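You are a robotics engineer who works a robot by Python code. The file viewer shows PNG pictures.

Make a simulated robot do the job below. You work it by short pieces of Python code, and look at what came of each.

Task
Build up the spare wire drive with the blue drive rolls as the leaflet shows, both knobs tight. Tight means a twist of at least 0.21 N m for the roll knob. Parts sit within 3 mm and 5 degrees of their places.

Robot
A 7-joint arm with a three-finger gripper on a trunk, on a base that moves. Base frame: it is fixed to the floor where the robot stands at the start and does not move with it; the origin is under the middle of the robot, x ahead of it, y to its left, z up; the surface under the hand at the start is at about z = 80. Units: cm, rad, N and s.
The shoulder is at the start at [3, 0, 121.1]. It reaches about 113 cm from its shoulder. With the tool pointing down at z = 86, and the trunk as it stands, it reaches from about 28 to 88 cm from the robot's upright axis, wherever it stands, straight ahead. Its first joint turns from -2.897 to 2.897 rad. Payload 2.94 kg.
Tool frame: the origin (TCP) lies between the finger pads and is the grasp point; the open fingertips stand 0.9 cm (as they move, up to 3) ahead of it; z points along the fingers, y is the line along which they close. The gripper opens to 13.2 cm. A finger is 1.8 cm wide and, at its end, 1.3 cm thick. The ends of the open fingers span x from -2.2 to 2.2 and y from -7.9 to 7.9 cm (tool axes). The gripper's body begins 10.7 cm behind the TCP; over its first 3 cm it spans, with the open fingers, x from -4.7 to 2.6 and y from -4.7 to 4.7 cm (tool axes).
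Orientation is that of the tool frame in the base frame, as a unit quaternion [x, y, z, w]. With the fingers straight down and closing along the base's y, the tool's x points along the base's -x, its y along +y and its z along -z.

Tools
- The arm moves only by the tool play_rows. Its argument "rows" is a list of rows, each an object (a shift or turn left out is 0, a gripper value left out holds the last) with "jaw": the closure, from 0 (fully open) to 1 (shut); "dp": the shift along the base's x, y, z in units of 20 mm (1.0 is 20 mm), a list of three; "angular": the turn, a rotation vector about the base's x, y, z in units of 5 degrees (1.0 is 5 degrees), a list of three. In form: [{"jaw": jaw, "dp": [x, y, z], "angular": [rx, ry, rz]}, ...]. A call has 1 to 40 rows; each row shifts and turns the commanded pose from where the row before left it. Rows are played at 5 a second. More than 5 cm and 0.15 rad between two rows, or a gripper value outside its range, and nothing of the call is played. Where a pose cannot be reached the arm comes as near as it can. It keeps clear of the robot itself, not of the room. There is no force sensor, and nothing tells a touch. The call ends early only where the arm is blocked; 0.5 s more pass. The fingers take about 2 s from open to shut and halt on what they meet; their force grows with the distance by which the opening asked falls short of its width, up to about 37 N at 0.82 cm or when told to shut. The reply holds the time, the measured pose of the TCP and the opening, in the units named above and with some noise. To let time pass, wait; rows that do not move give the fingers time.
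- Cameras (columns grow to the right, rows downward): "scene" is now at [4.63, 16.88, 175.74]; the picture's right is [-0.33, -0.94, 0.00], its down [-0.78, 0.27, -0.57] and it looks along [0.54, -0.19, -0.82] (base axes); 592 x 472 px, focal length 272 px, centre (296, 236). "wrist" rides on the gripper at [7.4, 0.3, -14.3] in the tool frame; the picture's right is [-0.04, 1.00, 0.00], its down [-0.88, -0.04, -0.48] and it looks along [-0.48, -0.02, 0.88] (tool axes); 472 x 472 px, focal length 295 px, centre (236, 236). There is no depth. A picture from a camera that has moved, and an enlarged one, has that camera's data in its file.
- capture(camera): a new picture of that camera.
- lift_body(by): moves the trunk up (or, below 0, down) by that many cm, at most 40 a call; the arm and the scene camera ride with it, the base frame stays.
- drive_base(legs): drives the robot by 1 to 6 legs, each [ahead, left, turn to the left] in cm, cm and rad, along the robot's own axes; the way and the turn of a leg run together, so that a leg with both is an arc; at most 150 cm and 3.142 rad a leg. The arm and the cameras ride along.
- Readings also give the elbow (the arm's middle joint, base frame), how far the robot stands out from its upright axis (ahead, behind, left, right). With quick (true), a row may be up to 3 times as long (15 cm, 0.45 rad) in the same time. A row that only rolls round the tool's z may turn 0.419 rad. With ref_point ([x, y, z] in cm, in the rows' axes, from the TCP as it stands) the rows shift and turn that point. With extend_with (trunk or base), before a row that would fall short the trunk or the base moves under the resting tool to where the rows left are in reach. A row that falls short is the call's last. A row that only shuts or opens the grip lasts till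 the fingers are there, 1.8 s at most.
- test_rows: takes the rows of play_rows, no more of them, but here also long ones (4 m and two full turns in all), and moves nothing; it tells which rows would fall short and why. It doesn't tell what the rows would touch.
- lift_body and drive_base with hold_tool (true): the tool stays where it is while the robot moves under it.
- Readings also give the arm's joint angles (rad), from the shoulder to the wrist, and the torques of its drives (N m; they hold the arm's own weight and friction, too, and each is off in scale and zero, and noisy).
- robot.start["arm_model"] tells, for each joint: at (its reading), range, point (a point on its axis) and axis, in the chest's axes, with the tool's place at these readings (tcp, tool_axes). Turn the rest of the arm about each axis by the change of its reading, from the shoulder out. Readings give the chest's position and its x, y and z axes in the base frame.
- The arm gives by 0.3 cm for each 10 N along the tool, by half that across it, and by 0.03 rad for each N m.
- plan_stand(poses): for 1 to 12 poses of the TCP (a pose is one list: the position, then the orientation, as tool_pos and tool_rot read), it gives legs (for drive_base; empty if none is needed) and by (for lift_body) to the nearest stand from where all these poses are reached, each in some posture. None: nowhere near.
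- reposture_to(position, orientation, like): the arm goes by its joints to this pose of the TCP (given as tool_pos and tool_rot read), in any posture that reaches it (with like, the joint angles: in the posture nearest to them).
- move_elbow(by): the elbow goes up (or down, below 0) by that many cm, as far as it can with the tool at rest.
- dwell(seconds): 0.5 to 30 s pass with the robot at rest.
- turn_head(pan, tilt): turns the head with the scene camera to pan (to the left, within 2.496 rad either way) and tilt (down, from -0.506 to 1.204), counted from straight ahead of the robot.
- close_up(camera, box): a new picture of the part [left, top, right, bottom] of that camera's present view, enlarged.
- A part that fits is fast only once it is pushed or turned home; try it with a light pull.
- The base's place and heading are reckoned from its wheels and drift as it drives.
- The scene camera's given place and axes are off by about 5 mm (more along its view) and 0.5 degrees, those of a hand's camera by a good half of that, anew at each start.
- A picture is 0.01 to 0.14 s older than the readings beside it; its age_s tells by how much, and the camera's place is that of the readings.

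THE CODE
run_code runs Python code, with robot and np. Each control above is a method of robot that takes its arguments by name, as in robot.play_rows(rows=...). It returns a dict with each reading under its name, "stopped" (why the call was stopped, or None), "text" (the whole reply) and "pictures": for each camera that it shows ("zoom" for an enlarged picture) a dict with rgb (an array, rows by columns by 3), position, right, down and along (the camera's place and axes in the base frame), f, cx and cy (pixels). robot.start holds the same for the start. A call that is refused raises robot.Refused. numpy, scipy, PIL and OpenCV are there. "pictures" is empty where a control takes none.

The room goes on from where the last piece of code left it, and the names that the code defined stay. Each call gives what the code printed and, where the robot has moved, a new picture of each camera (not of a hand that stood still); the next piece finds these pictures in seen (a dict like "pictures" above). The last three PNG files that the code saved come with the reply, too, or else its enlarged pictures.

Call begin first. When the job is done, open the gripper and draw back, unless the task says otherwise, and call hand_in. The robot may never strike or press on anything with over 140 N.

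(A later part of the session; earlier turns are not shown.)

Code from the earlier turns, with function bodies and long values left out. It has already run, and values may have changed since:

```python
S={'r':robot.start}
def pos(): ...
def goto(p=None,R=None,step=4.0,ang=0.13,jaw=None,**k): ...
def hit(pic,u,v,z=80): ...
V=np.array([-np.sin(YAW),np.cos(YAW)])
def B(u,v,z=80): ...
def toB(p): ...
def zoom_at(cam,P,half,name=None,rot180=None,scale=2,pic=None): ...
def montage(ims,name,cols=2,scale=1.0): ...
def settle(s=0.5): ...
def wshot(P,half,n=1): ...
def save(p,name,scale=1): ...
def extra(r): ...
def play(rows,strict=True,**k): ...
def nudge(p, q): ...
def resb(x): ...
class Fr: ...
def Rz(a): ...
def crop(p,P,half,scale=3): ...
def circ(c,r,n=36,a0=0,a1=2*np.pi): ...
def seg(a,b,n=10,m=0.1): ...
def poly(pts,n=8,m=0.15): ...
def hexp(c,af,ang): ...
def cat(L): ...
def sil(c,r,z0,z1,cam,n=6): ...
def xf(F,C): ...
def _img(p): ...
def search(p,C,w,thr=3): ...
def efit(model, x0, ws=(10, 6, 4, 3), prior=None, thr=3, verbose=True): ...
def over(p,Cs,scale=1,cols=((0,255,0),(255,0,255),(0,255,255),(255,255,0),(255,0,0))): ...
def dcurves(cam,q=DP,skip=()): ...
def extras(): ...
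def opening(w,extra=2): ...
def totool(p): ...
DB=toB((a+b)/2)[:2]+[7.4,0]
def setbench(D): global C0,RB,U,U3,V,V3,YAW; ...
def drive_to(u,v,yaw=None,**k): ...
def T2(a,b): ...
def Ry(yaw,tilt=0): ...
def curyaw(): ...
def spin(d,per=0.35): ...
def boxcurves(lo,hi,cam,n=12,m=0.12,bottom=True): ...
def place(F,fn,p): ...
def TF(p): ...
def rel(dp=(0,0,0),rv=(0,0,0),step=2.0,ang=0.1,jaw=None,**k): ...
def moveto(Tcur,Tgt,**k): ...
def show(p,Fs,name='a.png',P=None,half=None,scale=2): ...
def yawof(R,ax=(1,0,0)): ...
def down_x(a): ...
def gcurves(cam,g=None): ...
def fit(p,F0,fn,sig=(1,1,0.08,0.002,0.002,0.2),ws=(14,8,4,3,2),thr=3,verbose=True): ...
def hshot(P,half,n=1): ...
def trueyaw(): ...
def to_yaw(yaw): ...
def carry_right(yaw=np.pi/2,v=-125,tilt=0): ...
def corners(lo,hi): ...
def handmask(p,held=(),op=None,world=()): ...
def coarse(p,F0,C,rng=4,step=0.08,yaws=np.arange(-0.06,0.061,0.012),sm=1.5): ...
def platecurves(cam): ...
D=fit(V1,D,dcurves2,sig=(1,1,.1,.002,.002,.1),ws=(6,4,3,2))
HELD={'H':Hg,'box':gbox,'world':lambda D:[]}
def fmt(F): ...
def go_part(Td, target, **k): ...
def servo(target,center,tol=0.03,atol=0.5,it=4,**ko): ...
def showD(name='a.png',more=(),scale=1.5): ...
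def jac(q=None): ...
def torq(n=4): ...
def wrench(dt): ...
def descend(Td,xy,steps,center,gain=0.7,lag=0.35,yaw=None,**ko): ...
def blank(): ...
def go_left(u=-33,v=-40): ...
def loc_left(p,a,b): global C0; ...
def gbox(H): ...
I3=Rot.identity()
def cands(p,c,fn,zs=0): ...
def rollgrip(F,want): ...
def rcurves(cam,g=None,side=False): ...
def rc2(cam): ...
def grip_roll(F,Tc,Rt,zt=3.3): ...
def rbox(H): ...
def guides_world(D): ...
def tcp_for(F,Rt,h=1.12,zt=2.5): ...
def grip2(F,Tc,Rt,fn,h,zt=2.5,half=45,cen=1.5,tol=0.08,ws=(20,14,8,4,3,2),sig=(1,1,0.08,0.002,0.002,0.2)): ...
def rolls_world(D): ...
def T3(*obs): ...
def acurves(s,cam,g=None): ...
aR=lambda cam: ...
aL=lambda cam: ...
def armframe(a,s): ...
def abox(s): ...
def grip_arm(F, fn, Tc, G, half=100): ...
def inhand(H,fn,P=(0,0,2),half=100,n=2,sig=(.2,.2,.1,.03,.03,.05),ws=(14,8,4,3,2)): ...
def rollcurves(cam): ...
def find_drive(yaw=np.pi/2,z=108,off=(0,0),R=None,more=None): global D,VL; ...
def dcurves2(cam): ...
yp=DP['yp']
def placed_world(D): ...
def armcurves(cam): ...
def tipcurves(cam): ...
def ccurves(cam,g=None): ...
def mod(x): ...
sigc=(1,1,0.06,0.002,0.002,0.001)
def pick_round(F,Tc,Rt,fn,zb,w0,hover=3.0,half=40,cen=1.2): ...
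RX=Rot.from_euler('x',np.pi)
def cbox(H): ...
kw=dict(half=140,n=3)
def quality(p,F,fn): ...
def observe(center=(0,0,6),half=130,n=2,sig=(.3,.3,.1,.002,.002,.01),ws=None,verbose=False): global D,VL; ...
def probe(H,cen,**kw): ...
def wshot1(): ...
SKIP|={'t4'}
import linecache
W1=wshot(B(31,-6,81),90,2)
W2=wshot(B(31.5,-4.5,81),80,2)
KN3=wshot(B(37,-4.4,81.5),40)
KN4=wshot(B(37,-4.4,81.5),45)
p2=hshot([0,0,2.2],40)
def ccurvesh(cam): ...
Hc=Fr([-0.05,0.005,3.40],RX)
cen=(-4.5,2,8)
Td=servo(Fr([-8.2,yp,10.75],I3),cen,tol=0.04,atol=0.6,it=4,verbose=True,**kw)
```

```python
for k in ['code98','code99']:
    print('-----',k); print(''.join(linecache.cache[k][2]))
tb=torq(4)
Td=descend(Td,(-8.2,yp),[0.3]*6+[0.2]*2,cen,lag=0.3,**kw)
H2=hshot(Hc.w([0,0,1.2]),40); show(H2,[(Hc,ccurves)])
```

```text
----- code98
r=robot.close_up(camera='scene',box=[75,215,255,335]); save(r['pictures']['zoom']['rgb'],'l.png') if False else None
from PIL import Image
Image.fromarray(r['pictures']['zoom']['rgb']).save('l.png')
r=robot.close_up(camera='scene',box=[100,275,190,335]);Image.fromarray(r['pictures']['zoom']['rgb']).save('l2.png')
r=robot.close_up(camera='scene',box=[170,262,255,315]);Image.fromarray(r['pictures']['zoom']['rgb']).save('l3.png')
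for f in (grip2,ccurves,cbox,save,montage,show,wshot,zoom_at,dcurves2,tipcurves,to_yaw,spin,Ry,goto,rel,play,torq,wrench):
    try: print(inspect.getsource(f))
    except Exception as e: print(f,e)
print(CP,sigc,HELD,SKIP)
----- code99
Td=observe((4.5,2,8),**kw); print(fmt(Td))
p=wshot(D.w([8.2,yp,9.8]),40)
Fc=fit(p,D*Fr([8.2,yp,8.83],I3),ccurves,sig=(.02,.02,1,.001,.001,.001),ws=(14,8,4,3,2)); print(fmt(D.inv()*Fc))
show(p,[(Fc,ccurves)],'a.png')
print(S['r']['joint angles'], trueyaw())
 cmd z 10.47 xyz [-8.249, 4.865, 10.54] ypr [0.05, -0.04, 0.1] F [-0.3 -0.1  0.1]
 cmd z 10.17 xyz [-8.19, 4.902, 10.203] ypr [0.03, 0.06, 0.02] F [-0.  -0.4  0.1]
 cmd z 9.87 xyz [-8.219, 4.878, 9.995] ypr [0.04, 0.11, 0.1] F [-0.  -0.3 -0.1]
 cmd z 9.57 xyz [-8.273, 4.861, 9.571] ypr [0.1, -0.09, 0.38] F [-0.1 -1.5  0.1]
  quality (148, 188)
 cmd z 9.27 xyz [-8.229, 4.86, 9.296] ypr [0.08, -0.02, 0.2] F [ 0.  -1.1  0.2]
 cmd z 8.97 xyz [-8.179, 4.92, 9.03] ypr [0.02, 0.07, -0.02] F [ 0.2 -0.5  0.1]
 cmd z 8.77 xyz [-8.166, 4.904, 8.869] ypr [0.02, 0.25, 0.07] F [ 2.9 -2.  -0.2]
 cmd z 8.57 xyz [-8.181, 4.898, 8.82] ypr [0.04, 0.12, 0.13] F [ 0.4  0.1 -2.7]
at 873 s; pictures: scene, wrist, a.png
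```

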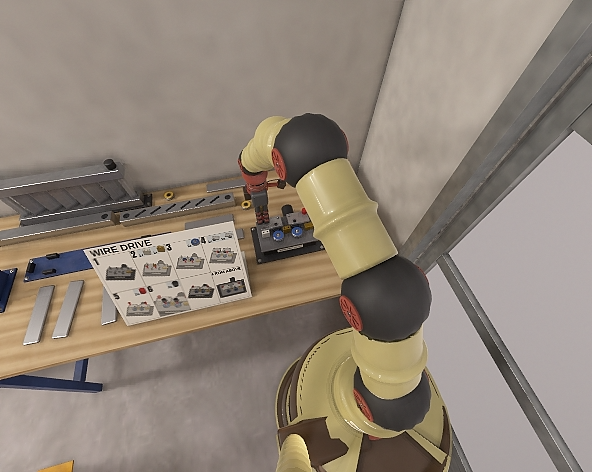

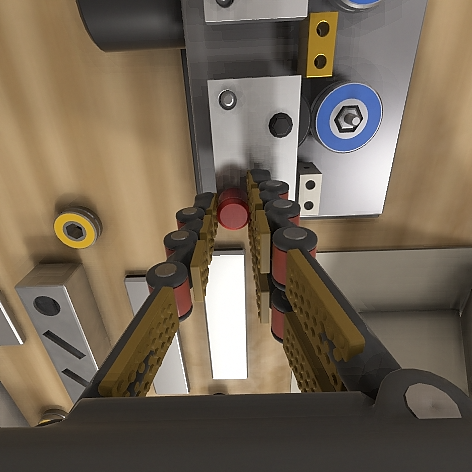

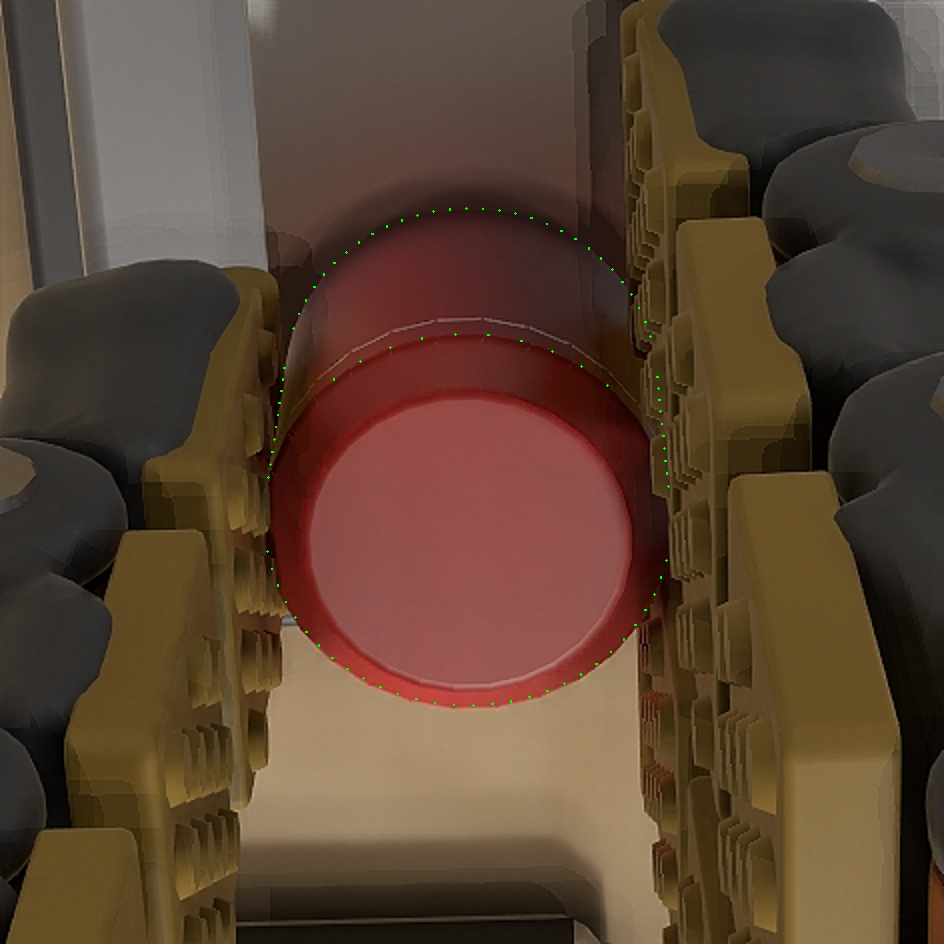

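```python
for dz in [-0.3,-0.3,-0.3,-0.15]:
    rel([0,0,dz],step=0.25); settle(); print(dz,end=' '); Td=probe(Hc,cen,**kw)
rel([0,0,1.1],step=0.3); settle(); Td=probe(Hc,cen,**kw)
for i in range(4):
    F=wrench(torq(2)-tb)[2]
    if F>1.8: break
    rel([0,0,0.07],step=0.25); settle(); Td=probe(Hc,cen,**kw)
    if (Td*Hc).o[2]>9.0: break
H2=hshot(Hc.w([0,0,1.2]),40); show(H2,[(Hc,ccurves)])
```

```text
-0.3 xyz [-8.19, 4.898, 8.843] ypr [0.09, 0.11, 0.23] [-0.9  2.5 -9.5] 1.84
-0.3 xyz [-8.192, 4.905, 8.834] ypr [0.07, 0.27, -0.05] [ -1.2   3.6 -17.4] 1.84
-0.3 xyz [-8.19, 4.907, 8.819] ypr [0.08, 0.23, -0.04] [ -1.7   5.7 -23.6] 1.84
-0.15 xyz [-8.19, 4.908, 8.813] ypr [0.09, 0.25, -0.08] [ -1.5   5.3 -25.6] 1.84
xyz [-8.193, 4.913, 8.817] ypr [0.09, 0.14, 0.07] [ 4.1 -1.5 -3.1] 1.84
  quality (144, 186)
xyz [-8.234, 4.911, 8.858] ypr [0.11, -0.09, 0.3] [ 3.5 -0.9 -1.2] 1.84
xyz [-8.238, 4.903, 8.868] ypr [0.17, -0.38, 0.23] [ 3.8 -1.9 -1.4] 1.84
xyz [-8.237, 4.904, 8.87] ypr [0.16, -0.37, 0.22] [ 3.2 -2.9  0.8] 1.84
xyz [-8.237, 4.905, 8.866] ypr [0.15, -0.36, 0.21] [ 3.6 -3.8  2.6] 1.84
at 890 s; pictures: scene, wrist, a.png
```

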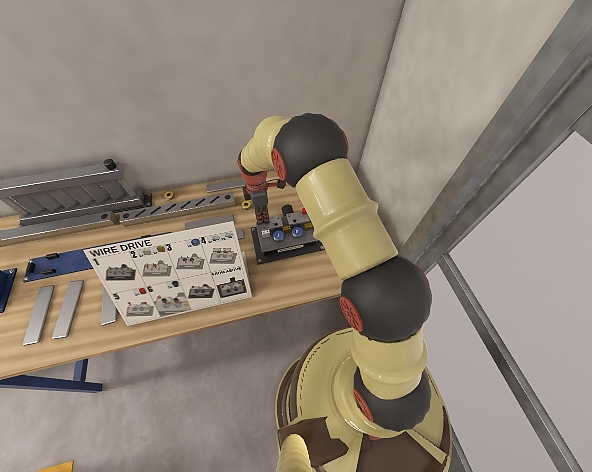

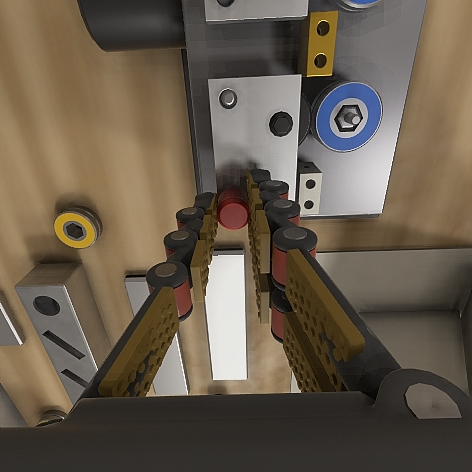

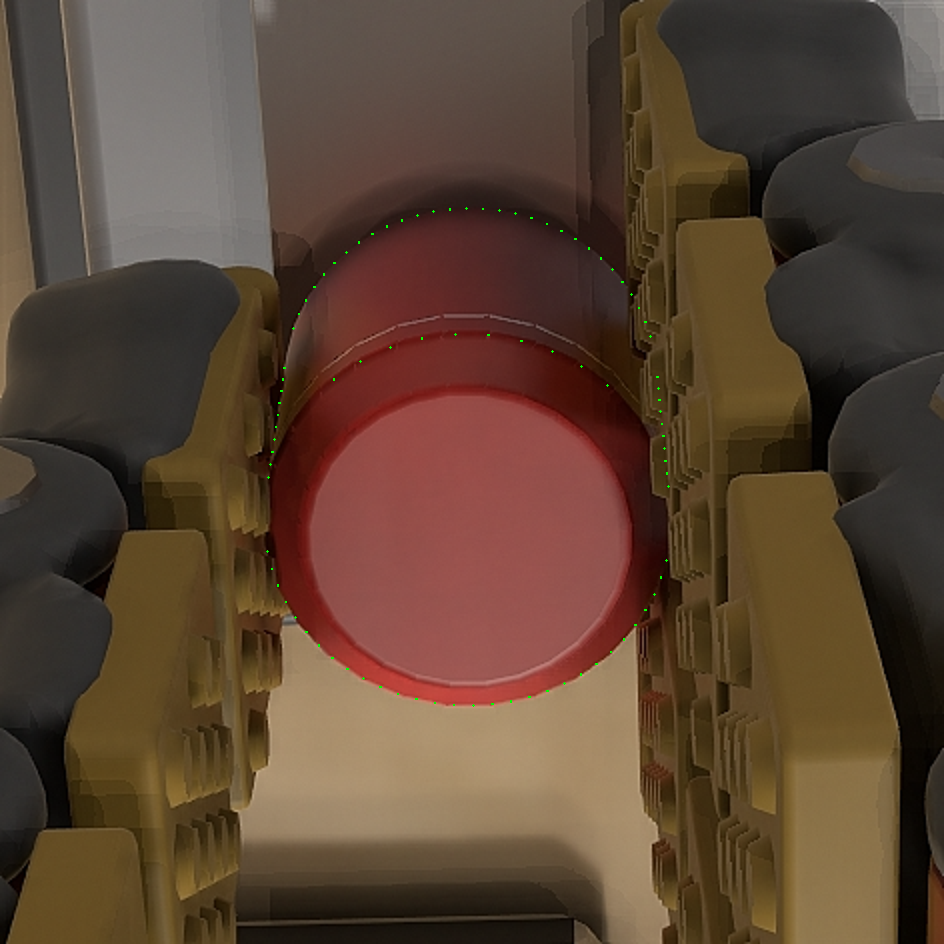

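```python
for i in range(3):
    F=D.R.inv().apply(wrench(torq(3)-tb)[:3]); print(F)
    if np.hypot(*F[:2])<2: break
    rel(D.R.apply([-F[0]/55,-F[1]/55,-0.02 if F[2]>2.5 else 0]),step=0.25); settle(); Td=probe(Hc,cen,**kw)
```

```text
[ 3.42 -3.33  2.54]
xyz [-8.237, 4.908, 8.867] ypr [0.12, -0.46, 0.17] [1.1 2.3 3.1] 1.84
[0.97 2.22 3.  ]
xyz [-8.238, 4.909, 8.869] ypr [0.15, -0.46, 0.16] [0.9 1.9 3.1] 1.84
[0.87 2.33 2.96]
xyz [-8.236, 4.911, 8.87] ypr [0.16, -0.51, 0.27] [-0.7 -0.8  3.8] 1.84
at 897 s; pictures: scene, wrist, 3248_zoom.png, 3249_zoom.png, 3250_zoom.png
```

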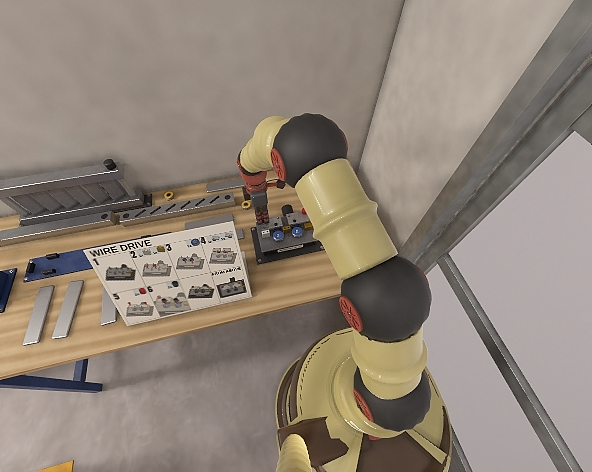

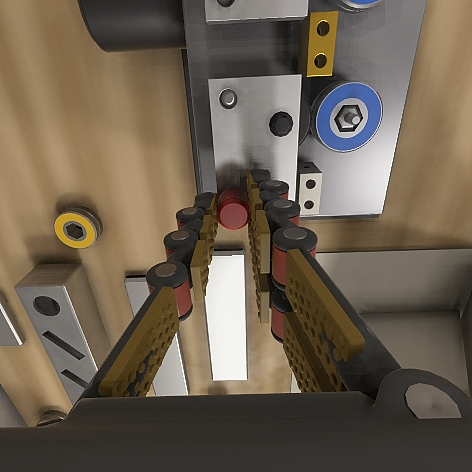

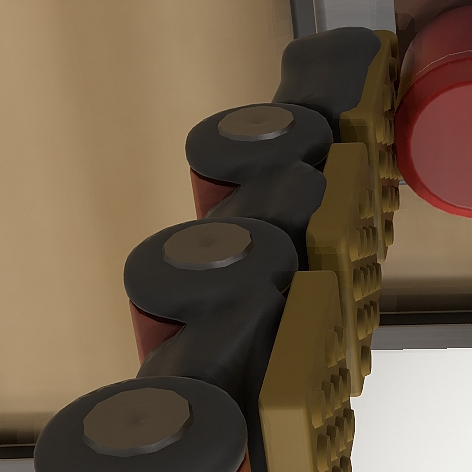

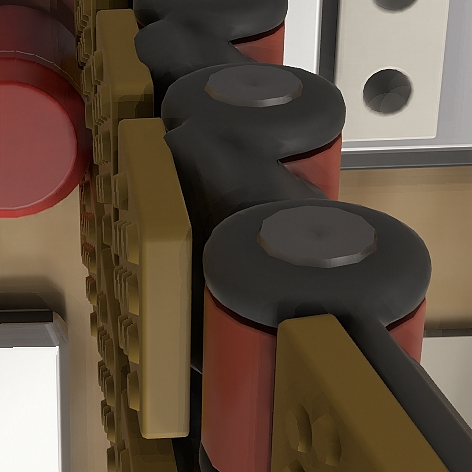

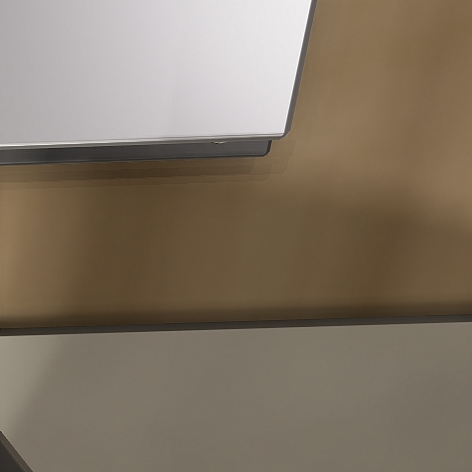

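```python
rel([0,0,-0.22]); opening(2.8,2); rel([0,0,3],step=1); HELD['H']=None; SKIP|={'t1'}
rel([0,0,4],step=2); settle()
Td=observe(cen,**kw)
p=wshot(D.w([-8.2,yp,9.8]),40)
Fc=fit(p,D*Fr([-8.2,yp,8.83],I3),ccurves,sig=(.02,.02,1,.001,.001,.001),ws=(14,8,4,3,2)); print(fmt(D.inv()*Fc))
show(p,[(Fc,ccurves)],'a.png',scale=1)
# knob geometry
KP=dict(R=1.5,H=2.6,c=0.2,zh=1.2,rn=1.2,r1=1.3)
def kcurves(cam,g=None):
    g=g or KP; a=np.arctan2(cam[1],cam[0])
    return cat([circ([0,0,g['H']-g['c']],g['R'],40,a+np.pi-1.3,a+np.pi+1.3),circ([0,0,g['H']-g['c']],g['R'],16,a-1.0,a+1.0),circ([0,0,g['H']],g['r1'],40),circ([0,0,g['zh']],g['R'],20,a-1.3,a+1.3),circ([0,0,0],g['rn'],20,a-0.7,a+0.7)])
k0=hit(KN4,(1495-944)/2,545/2,82.55); k1=hit(KN3,530/2,530/2,82.55); k2=hit(W2,800,472,82.55);k3=hit(W1,715,349,82.55); print(k0,k1,k2,k3)
Fk=Fr([k0[0],k0[1],79.96],I3)
montage([show(KN3,[(Fk,kcurves)],None),show(KN4,[(Fk,kcurves)],None)],'b.png',2)
```

```text
efit n=71/90 med=0.13 in1=0.99
xyz [-8.208, 4.907, 8.908] ypr [-0.0, 0.0, -0.01]
[58.78 44.03 82.55] [58.75 44.07 82.55] [58.51 44.06 82.55] [58.7  44.1  82.55]
at 901 s; pictures: scene, wrist, a.png, b.png
```

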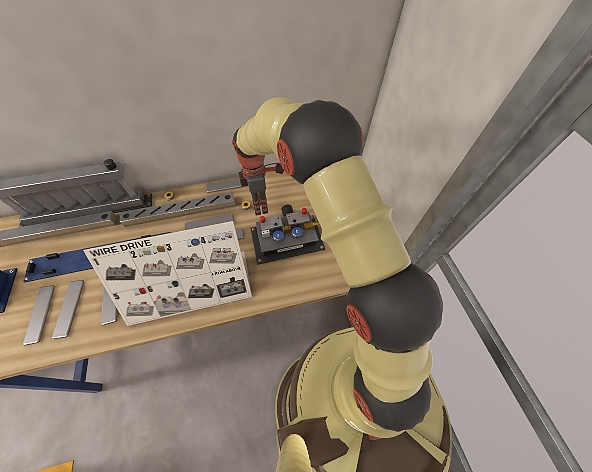

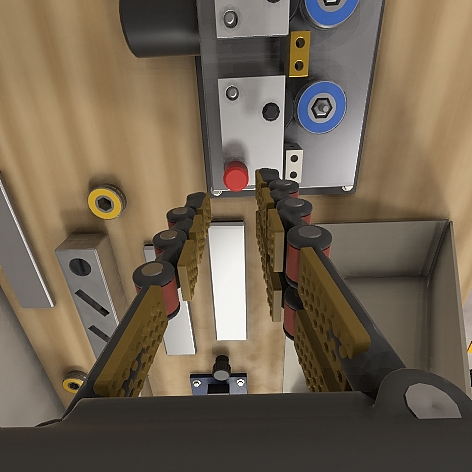

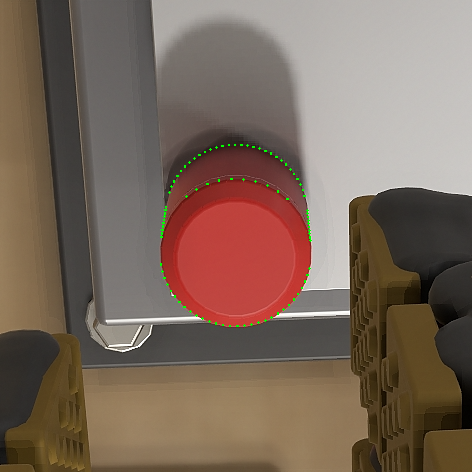

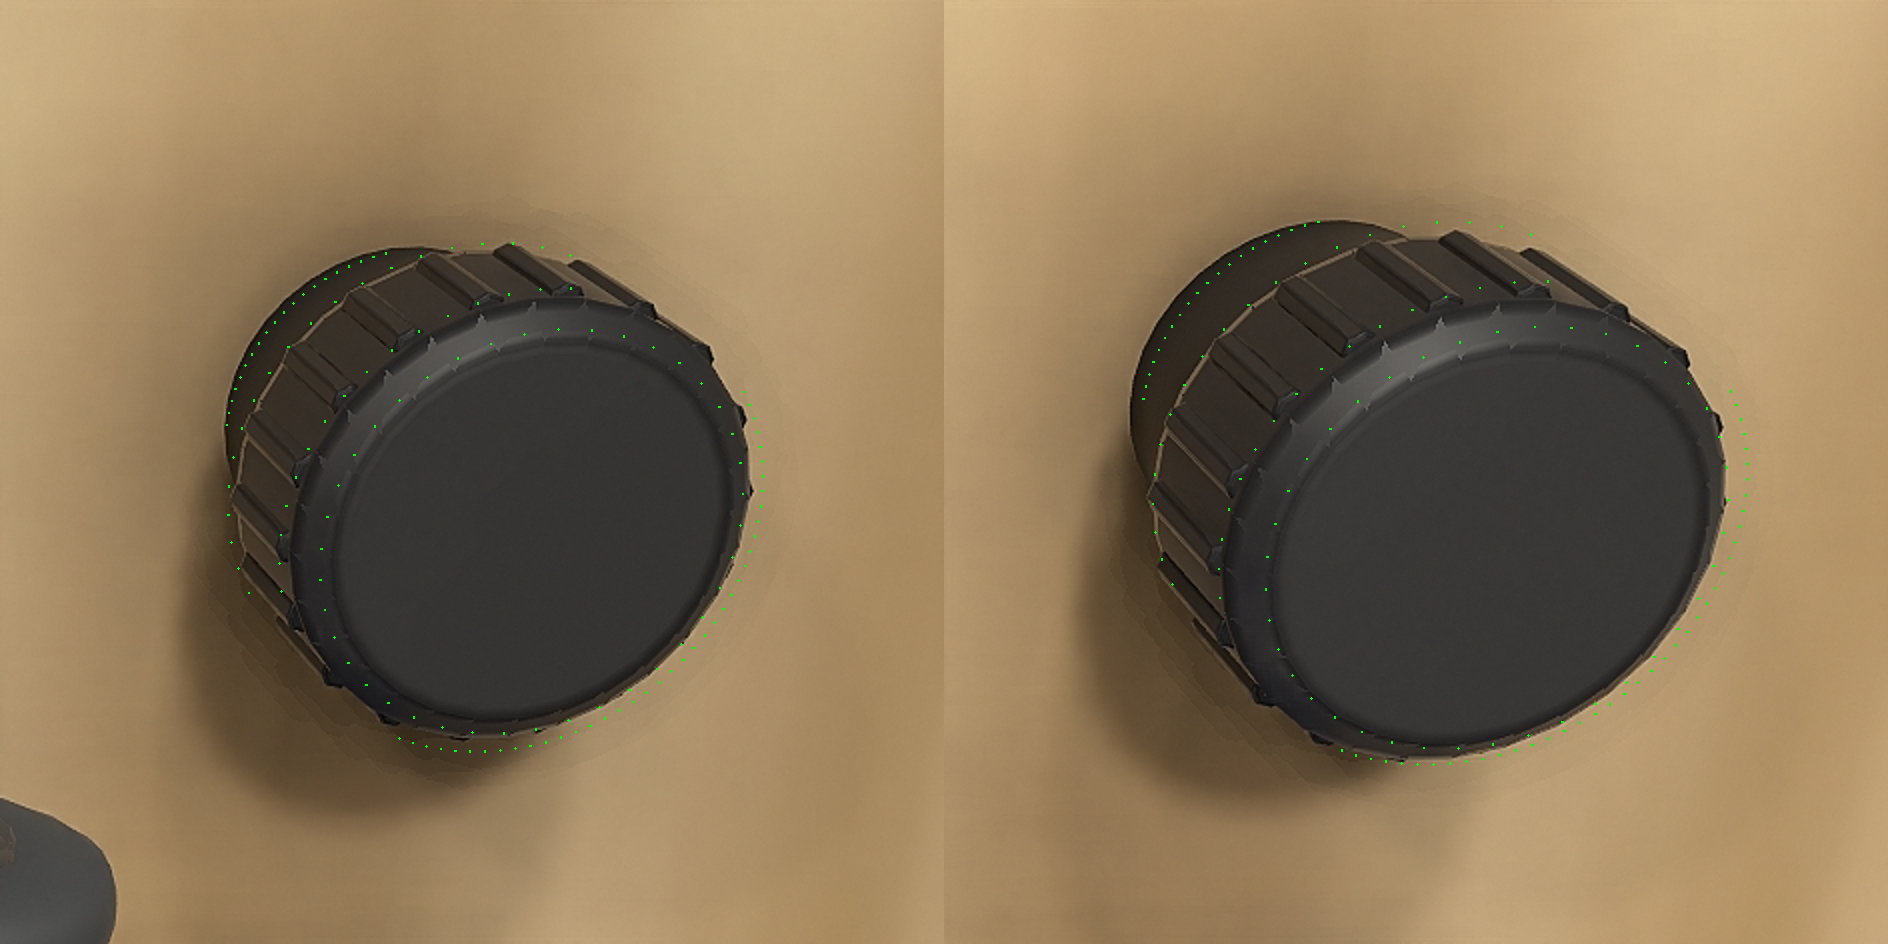

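```python
pics=[KN3,KN4]; cams=[Fk.l(p['position']) for p in pics]
for p in pics:_img(p)
def kc0(cam,g):
    a=np.arctan2(cam[1],cam[0])
    return cat([circ([0,0,g['H']-g['c']],g['R'],40,a+np.pi-1.1,a+np.pi+1.1),circ([0,0,g['H']-g['c']],g['R'],16,a-1.0,a+1.0),circ([0,0,g['zh']],g['R'],20,a-1.3,a+1.3),circ([0,0,0],g['rn'],20,a-0.7,a+0.7)])
def mod(x):
    g=dict(KP,R=x[3],H=x[4],zh=x[5],rn=x[6]); out=[]
    for i,p in enumerate(pics):
        q=nudge(p,x[7+6*i:13+6*i]); out.append((q,xf(Fr(x[:3],I3),kc0(cams[i],g))))
    return out
x=efit(mod,np.r_[Fk.o,1.45,2.55,1.2,1.2,np.zeros(12)],ws=(10,8,4,3,2),prior=lambda x:np.r_[x[7:]/np.tile([.001]*3+[.05]*3,2)*0.3,(x[2]-79.96)/0.03*0.3])
print(np.round(x[:7],3).tolist(),x[7:].reshape(2,6)*[1000,1000,1000,1,1,1])
M=mod(x); montage([over(q,[C],2) for (q,C) in M],'a.png',2)
rel([0,0,10],step=3)
goto(B(DB[0],DB[1],118)); to_yaw(np.pi/2)
go_left(-32,-86)
goto(B(36.5,-79,114),step=4); settle()
print(S['r']['joint angles'],toB(S['r']['elbow']))
W1=wshot(B(35.7,-77.7,81),90,2); save(W1,'b.png')
```

```text
efit n=164/192 med=0.14 in1=0.94
[58.588, 44.067, 79.961, 1.404, 2.891, 1.428, 1.095] [[ 0.22  0.85 -0.05 -0.02 -0.03  0.  ]
 [ 0.13  0.37  0.05  0.02  0.03 -0.01]]
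base [25.26, -58.14, 0.392] [-31.6  -85.71   0.  ] None []
[-0.112, 0.349, 0.374, 1.281, -0.009, 1.126, -1.459] [ -3.16 -83.15 154.59]
at 912 s; pictures: scene, wrist, a.png, b.png
```

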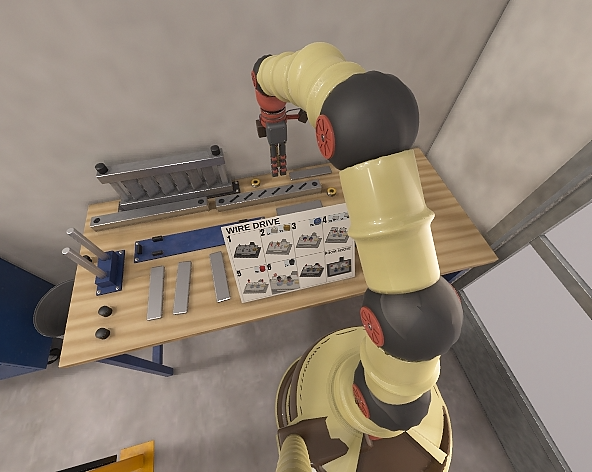

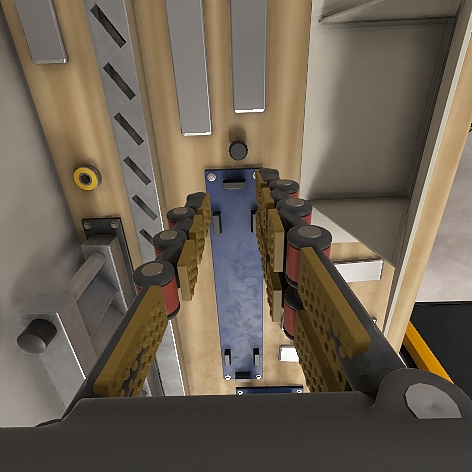

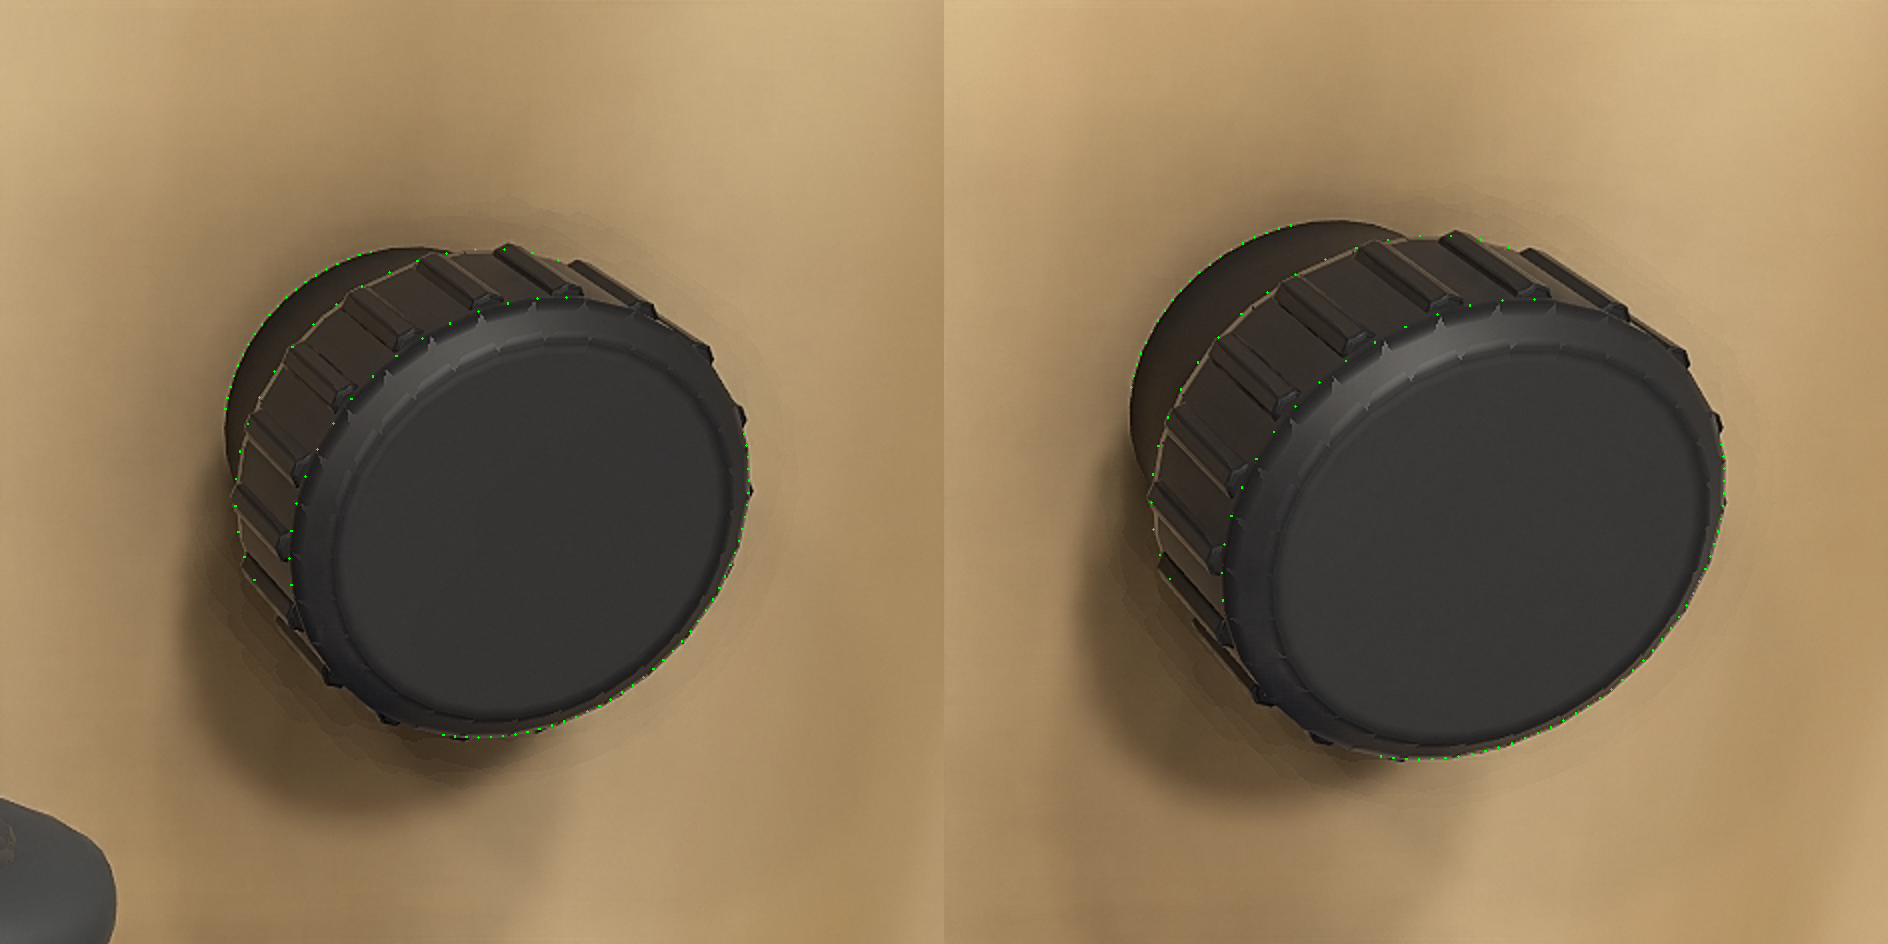

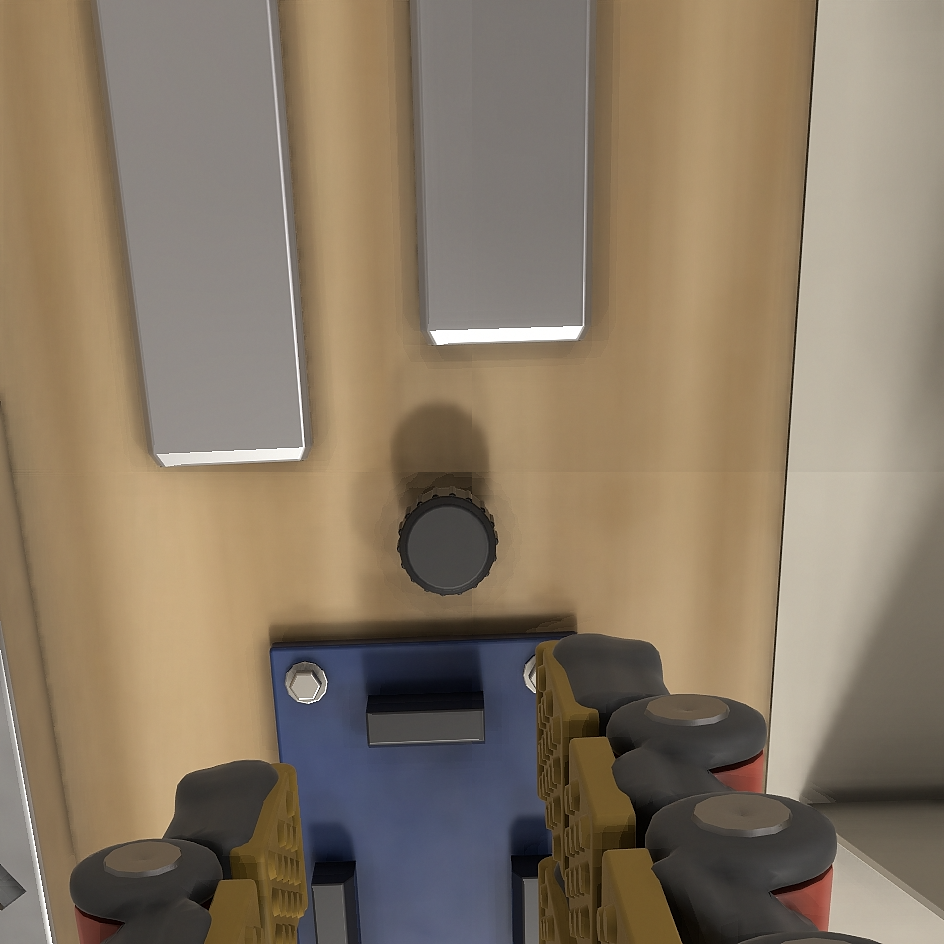

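```python
k=hit(W1,448,546,82.85); print(toB(k), toB(hit(W1,800,400,80)), toB(hit(seen['wrist'],440,150,106.4)))
opening(4.0)
goto([k[0],k[1],97],Ry(np.pi/2),step=3); settle()
KA=wshot([k[0],k[1],81.6],40)
print(toB(S['r']['elbow']))
goto([k[0],k[1],90],Ry(np.pi/2),step=2); settle()
KB=wshot([k[0],k[1],81.6],40)
print(toB(S['r']['elbow']))
montage([KA,KB],'a.png',2,2)
zoom_at('scene',B(30,-78,108),55,'z.png')
```

```text
[ 36.53 -75.94  82.85] [ 26.18 -79.12  80.  ] [ 21.92 -80.85 106.4 ]
[  2.56 -81.17 148.06]
[  4.88 -80.79 145.03]
at 917 s; pictures: scene, wrist, a.png, z.png
```

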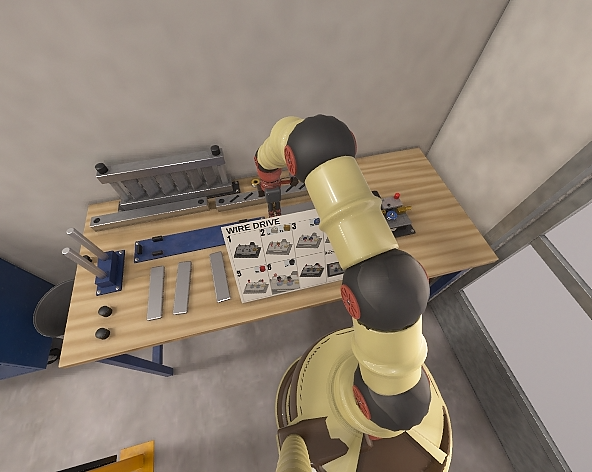

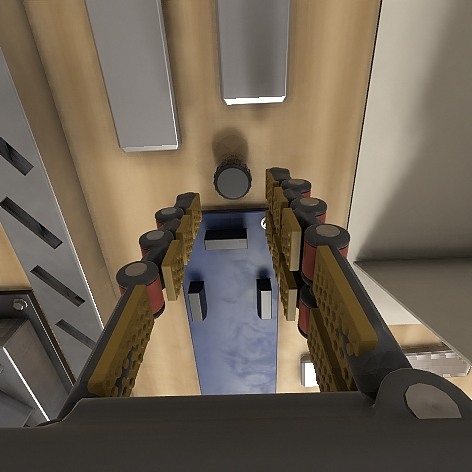

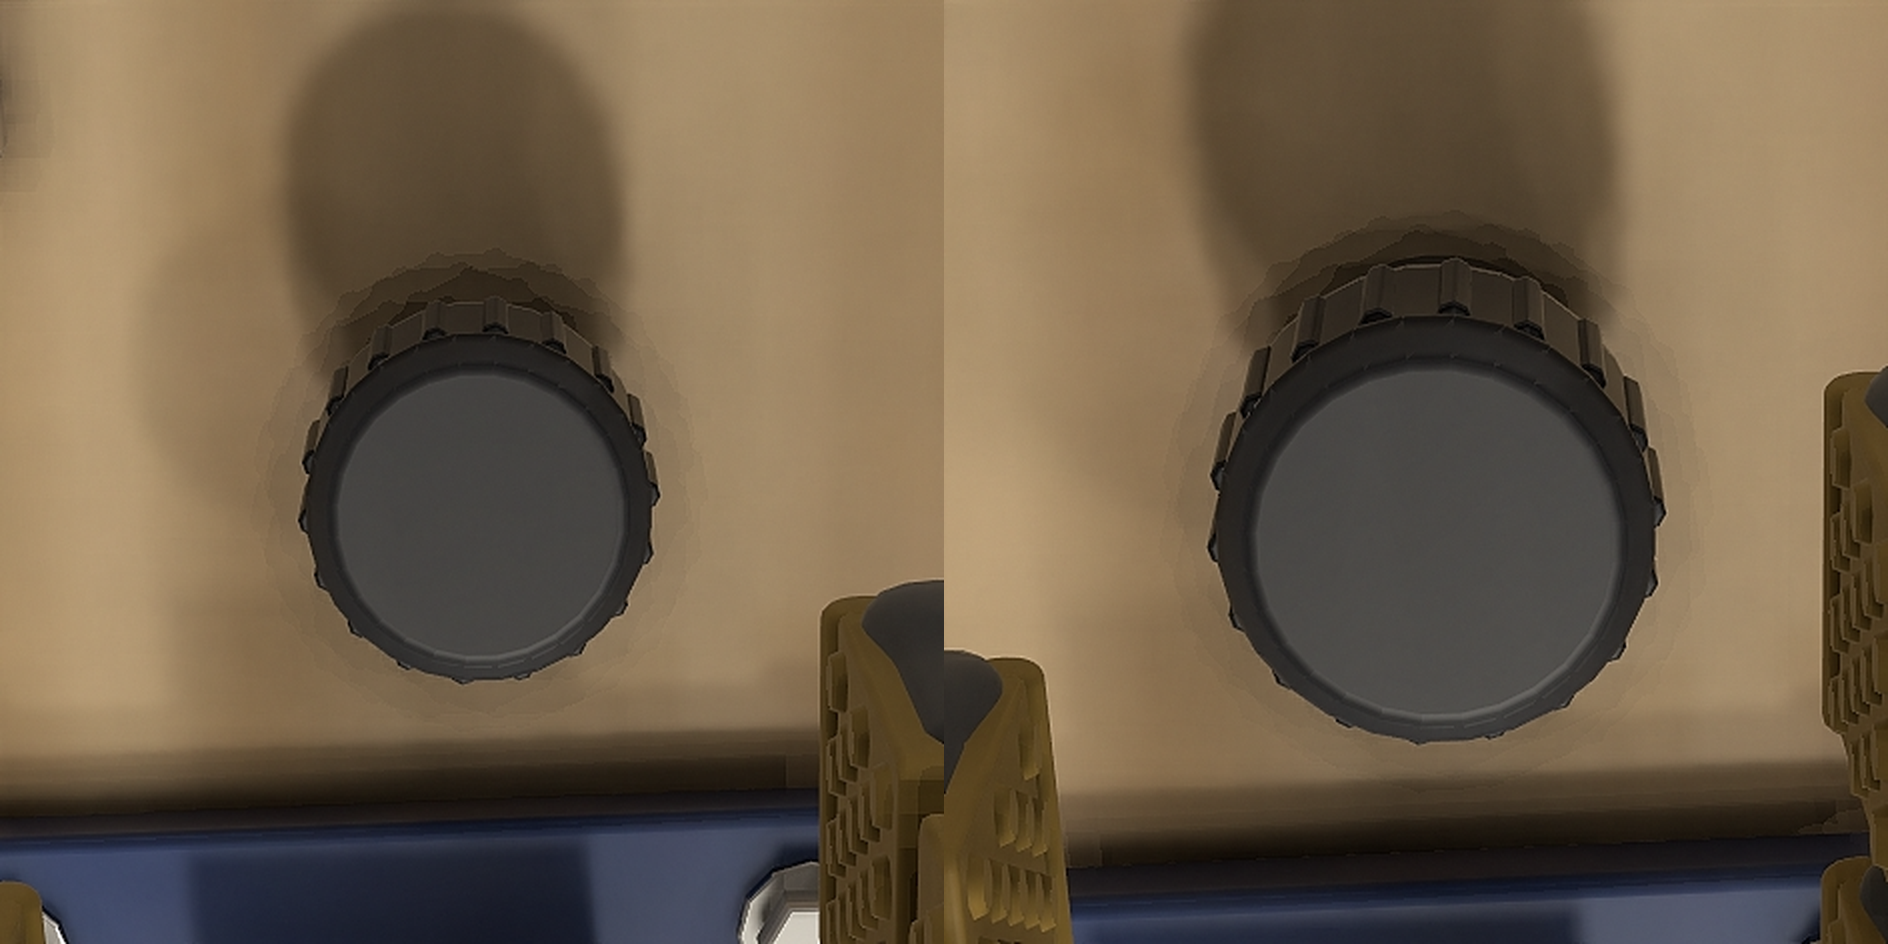

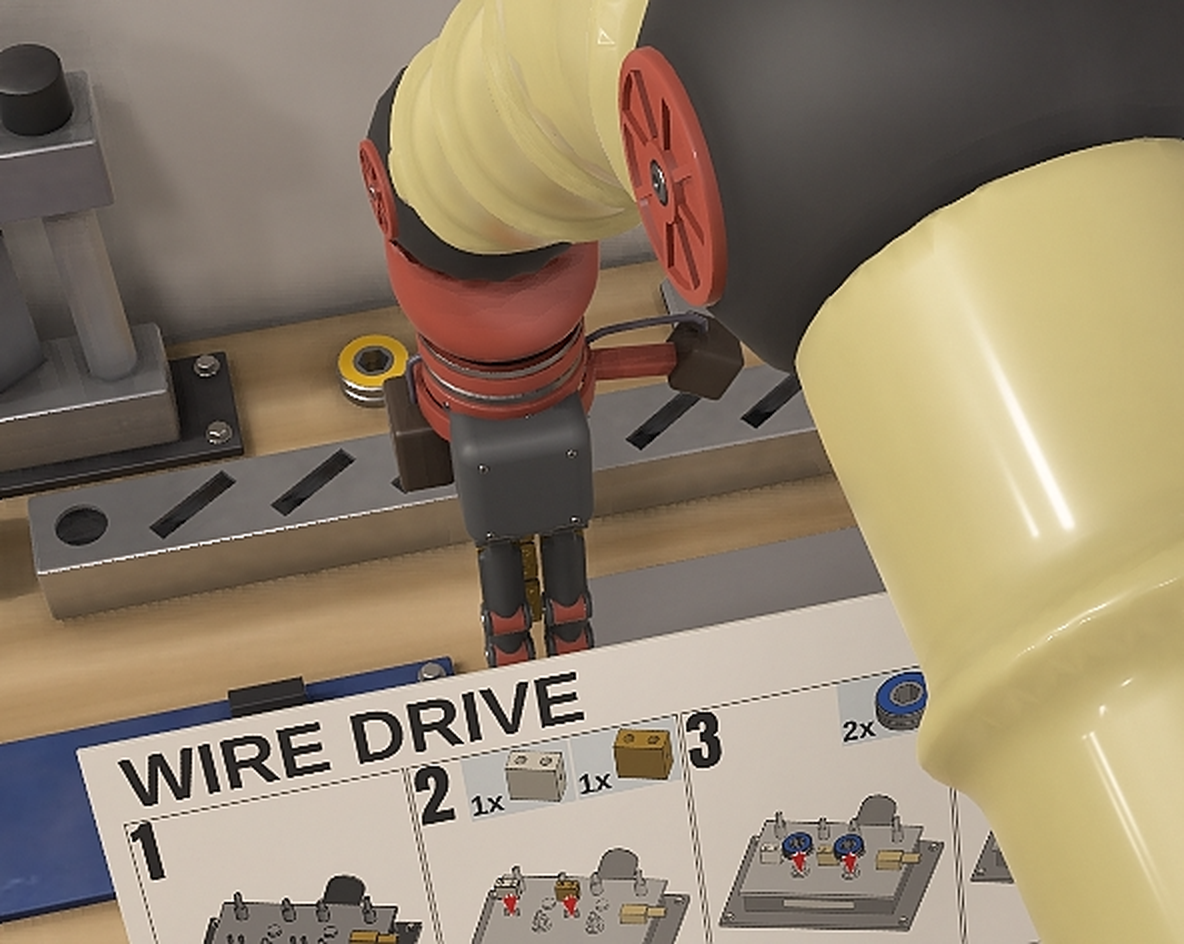

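```python
def kcurves(cam,g=None):
    g=g or KP; a=np.arctan2(cam[1],cam[0]); zt=g['H']-g['c']
    L=[circ([0,0,zt],g['R'],44,a+np.pi-1.25,a+np.pi+1.25),circ([0,0,zt],g['R'],16,a-1.0,a+1.0),circ([0,0,g['zh']],g['R'],24,a-1.1,a+1.1)]
    t=np.hypot(*cam[:2])/cam[2]
    if t*g['zh']>0.4: L.append(circ([0,0,0],g['rn'],12,a-0.5,a+0.5))
    return cat(L)
Fk1=Fr(x[:3],I3); Fk2=Fr([k[0],k[1],79.96],I3)
pics=[KN3,KN4,KA,KB]; Fs=[Fk1,Fk1,Fk2,Fk2]; cams=[F.l(p['position']) for F,p in zip(Fs,pics)]
for p in pics:_img(p)
KP.update(R=1.404,H=2.89,zh=1.43,rn=1.095,r1=1.2)
for i in (2,3):
    print(fit(pics[i],Fk2,kcurves,sig=sigc,ws=(20,14,8,4,3,2)))
Fk2=fit(KB,Fk2,kcurves,sig=sigc,ws=(20,14,8,4,3,2))
def mod(x):
    g=dict(KP,R=x[4],H=x[5],zh=x[6],rn=x[7]); out=[]
    for i,p in enumerate(pics):
        q=nudge(p,x[8+6*i:14+6*i]); o=x[:2] if i<2 else x[2:4]
        C=kcurves(cams[i],g); n=96 if i<2 else 84
        out.append((q,xf(Fr([o[0],o[1],79.96],I3),(C[0][:n],C[1][:n]))))
    return out
x=efit(mod,np.r_[Fk1.o[:2],Fk2.o[:2],1.404,2.89,1.43,1.095,np.zeros(24)],ws=(10,8,4,3,2),prior=lambda x:np.r_[x[8:]/np.tile([.001]*3+[.05]*3,4)*0.3])
print(np.round(x[:8],3).tolist(),x[8:].reshape(4,6)*[1000,1000,1000,1,1,1])
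M=mod(x); montage([over(q,[C],2) for (q,C) in M[2:]],'a.png',2)
```

```text
efit n=62/84 med=0.22 in1=0.89
Fr([84.337, -22.937, 79.913], zyx deg [0.0, -0.02, -0.03])
  efit n=69/96 med=0.32 in1=0.83
Fr([84.267, -22.884, 79.948], zyx deg [0.0, -0.0, 0.01])
  efit n=69/96 med=0.32 in1=0.83
  efit n=278/360 med=0.19 in1=0.90
[58.566, 44.076, 84.301, -22.92, 1.401, 2.912, 1.448, 1.08] [[ 0.1   0.85 -0.05 -0.02 -0.03 -0.02]
 [ 0.    0.53  0.05  0.02  0.03 -0.02]
 [ 0.23  0.42 -0.   -0.03  0.02  0.03]
 [-0.47 -0.03 -0.    0.03 -0.02 -0.  ]]
at 917 s; pictures: a.png
```

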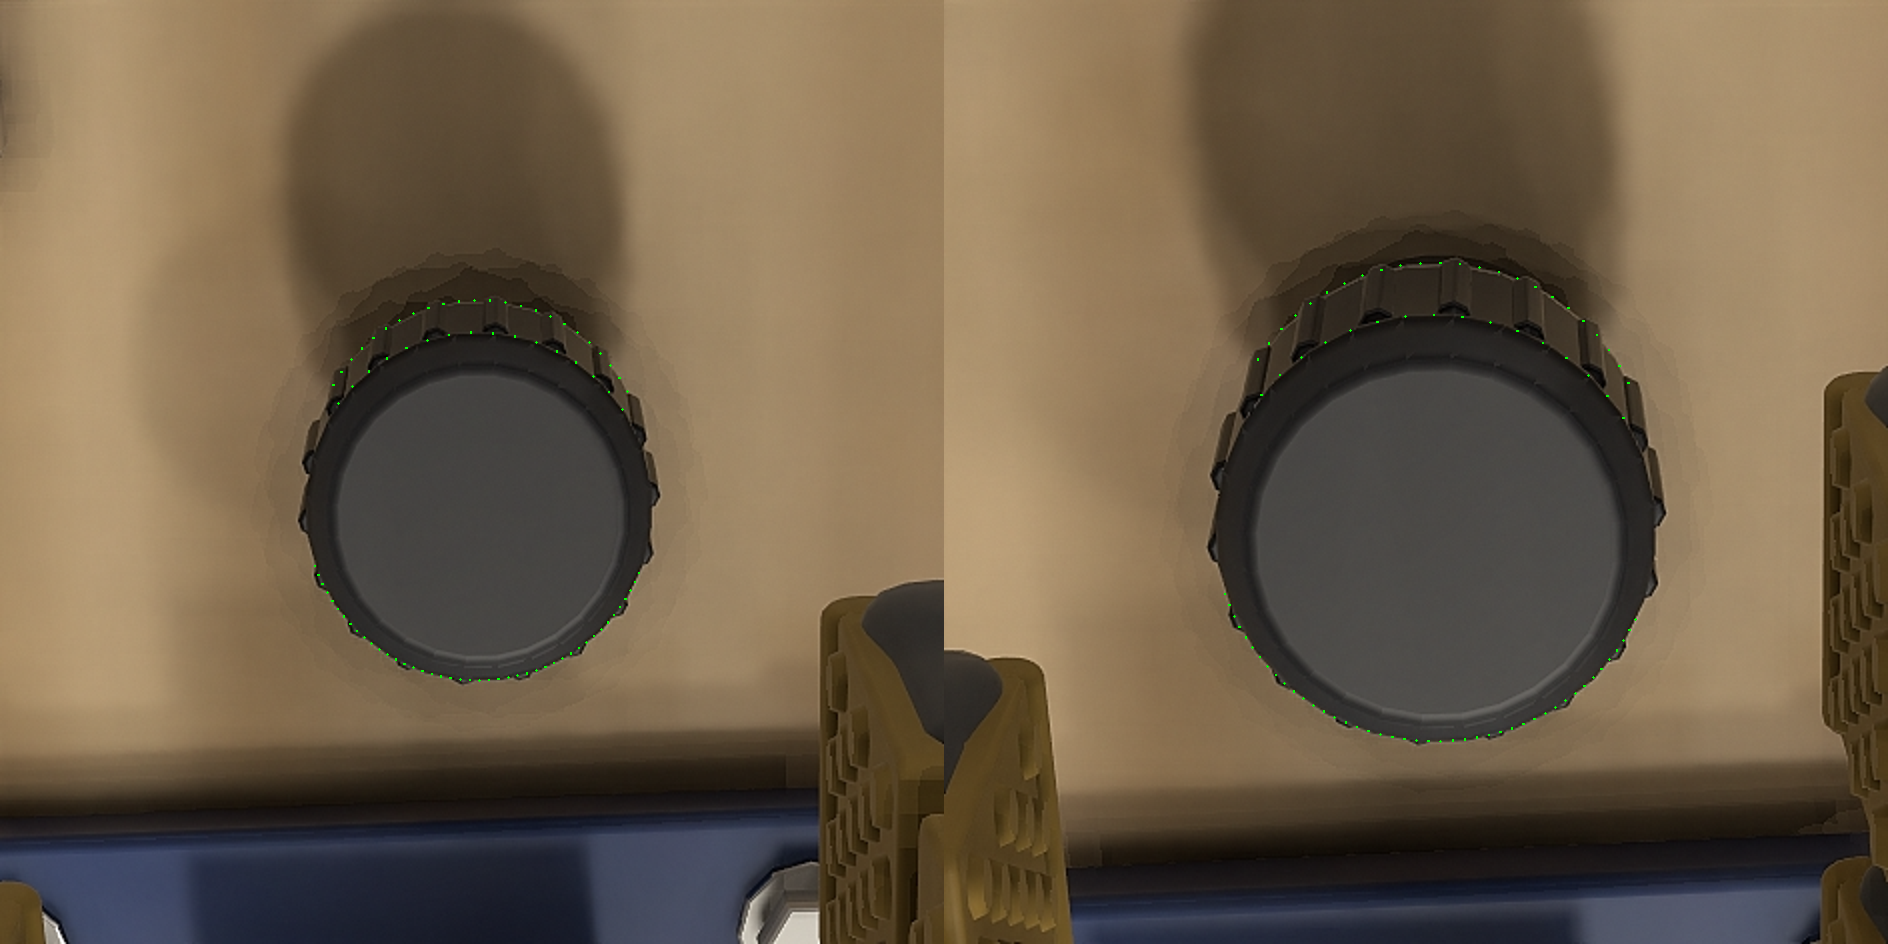

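```python
KP.update(R=1.401,H=2.905,zh=1.445,rn=1.09)
Fk2=fit(KB,Fr(Fk2.o,I3),kcurves,sig=sigc,ws=(8,4,3,2))
Hk=pick_round(Fk2,TF(KB),Ry(np.pi/2),kcurves,4.5,2.85,hover=2.5,half=45,cen=2.0)
```

```text
efit n=75/96 med=0.22 in1=0.84
  efit n=70/96 med=0.19 in1=0.86
Fr([84.307, -22.902, 79.941], zyx deg [0.0, 0.03, 0.1])
  efit n=77/96 med=0.31 in1=0.90
Fr([84.287, -22.946, 79.923], zyx deg [0.0, 0.01, 0.04]) Fr([0.039, -0.006, 4.57], zyx deg [-67.28, 0.05, -179.55]) [ 0.02 -0.07 -0.07]
t 923.7 pos [84.29, -22.78, 84.54] q [0.833, -0.553, 0.001, 0.002] open 2.71 stopped None
  efit n=81/96 med=0.24 in1=0.89
in hand Fr([0.08, -0.028, 4.529], zyx deg [-67.28, -0.22, -179.7])
at 925 s; pictures: scene, wrist, a.png
```

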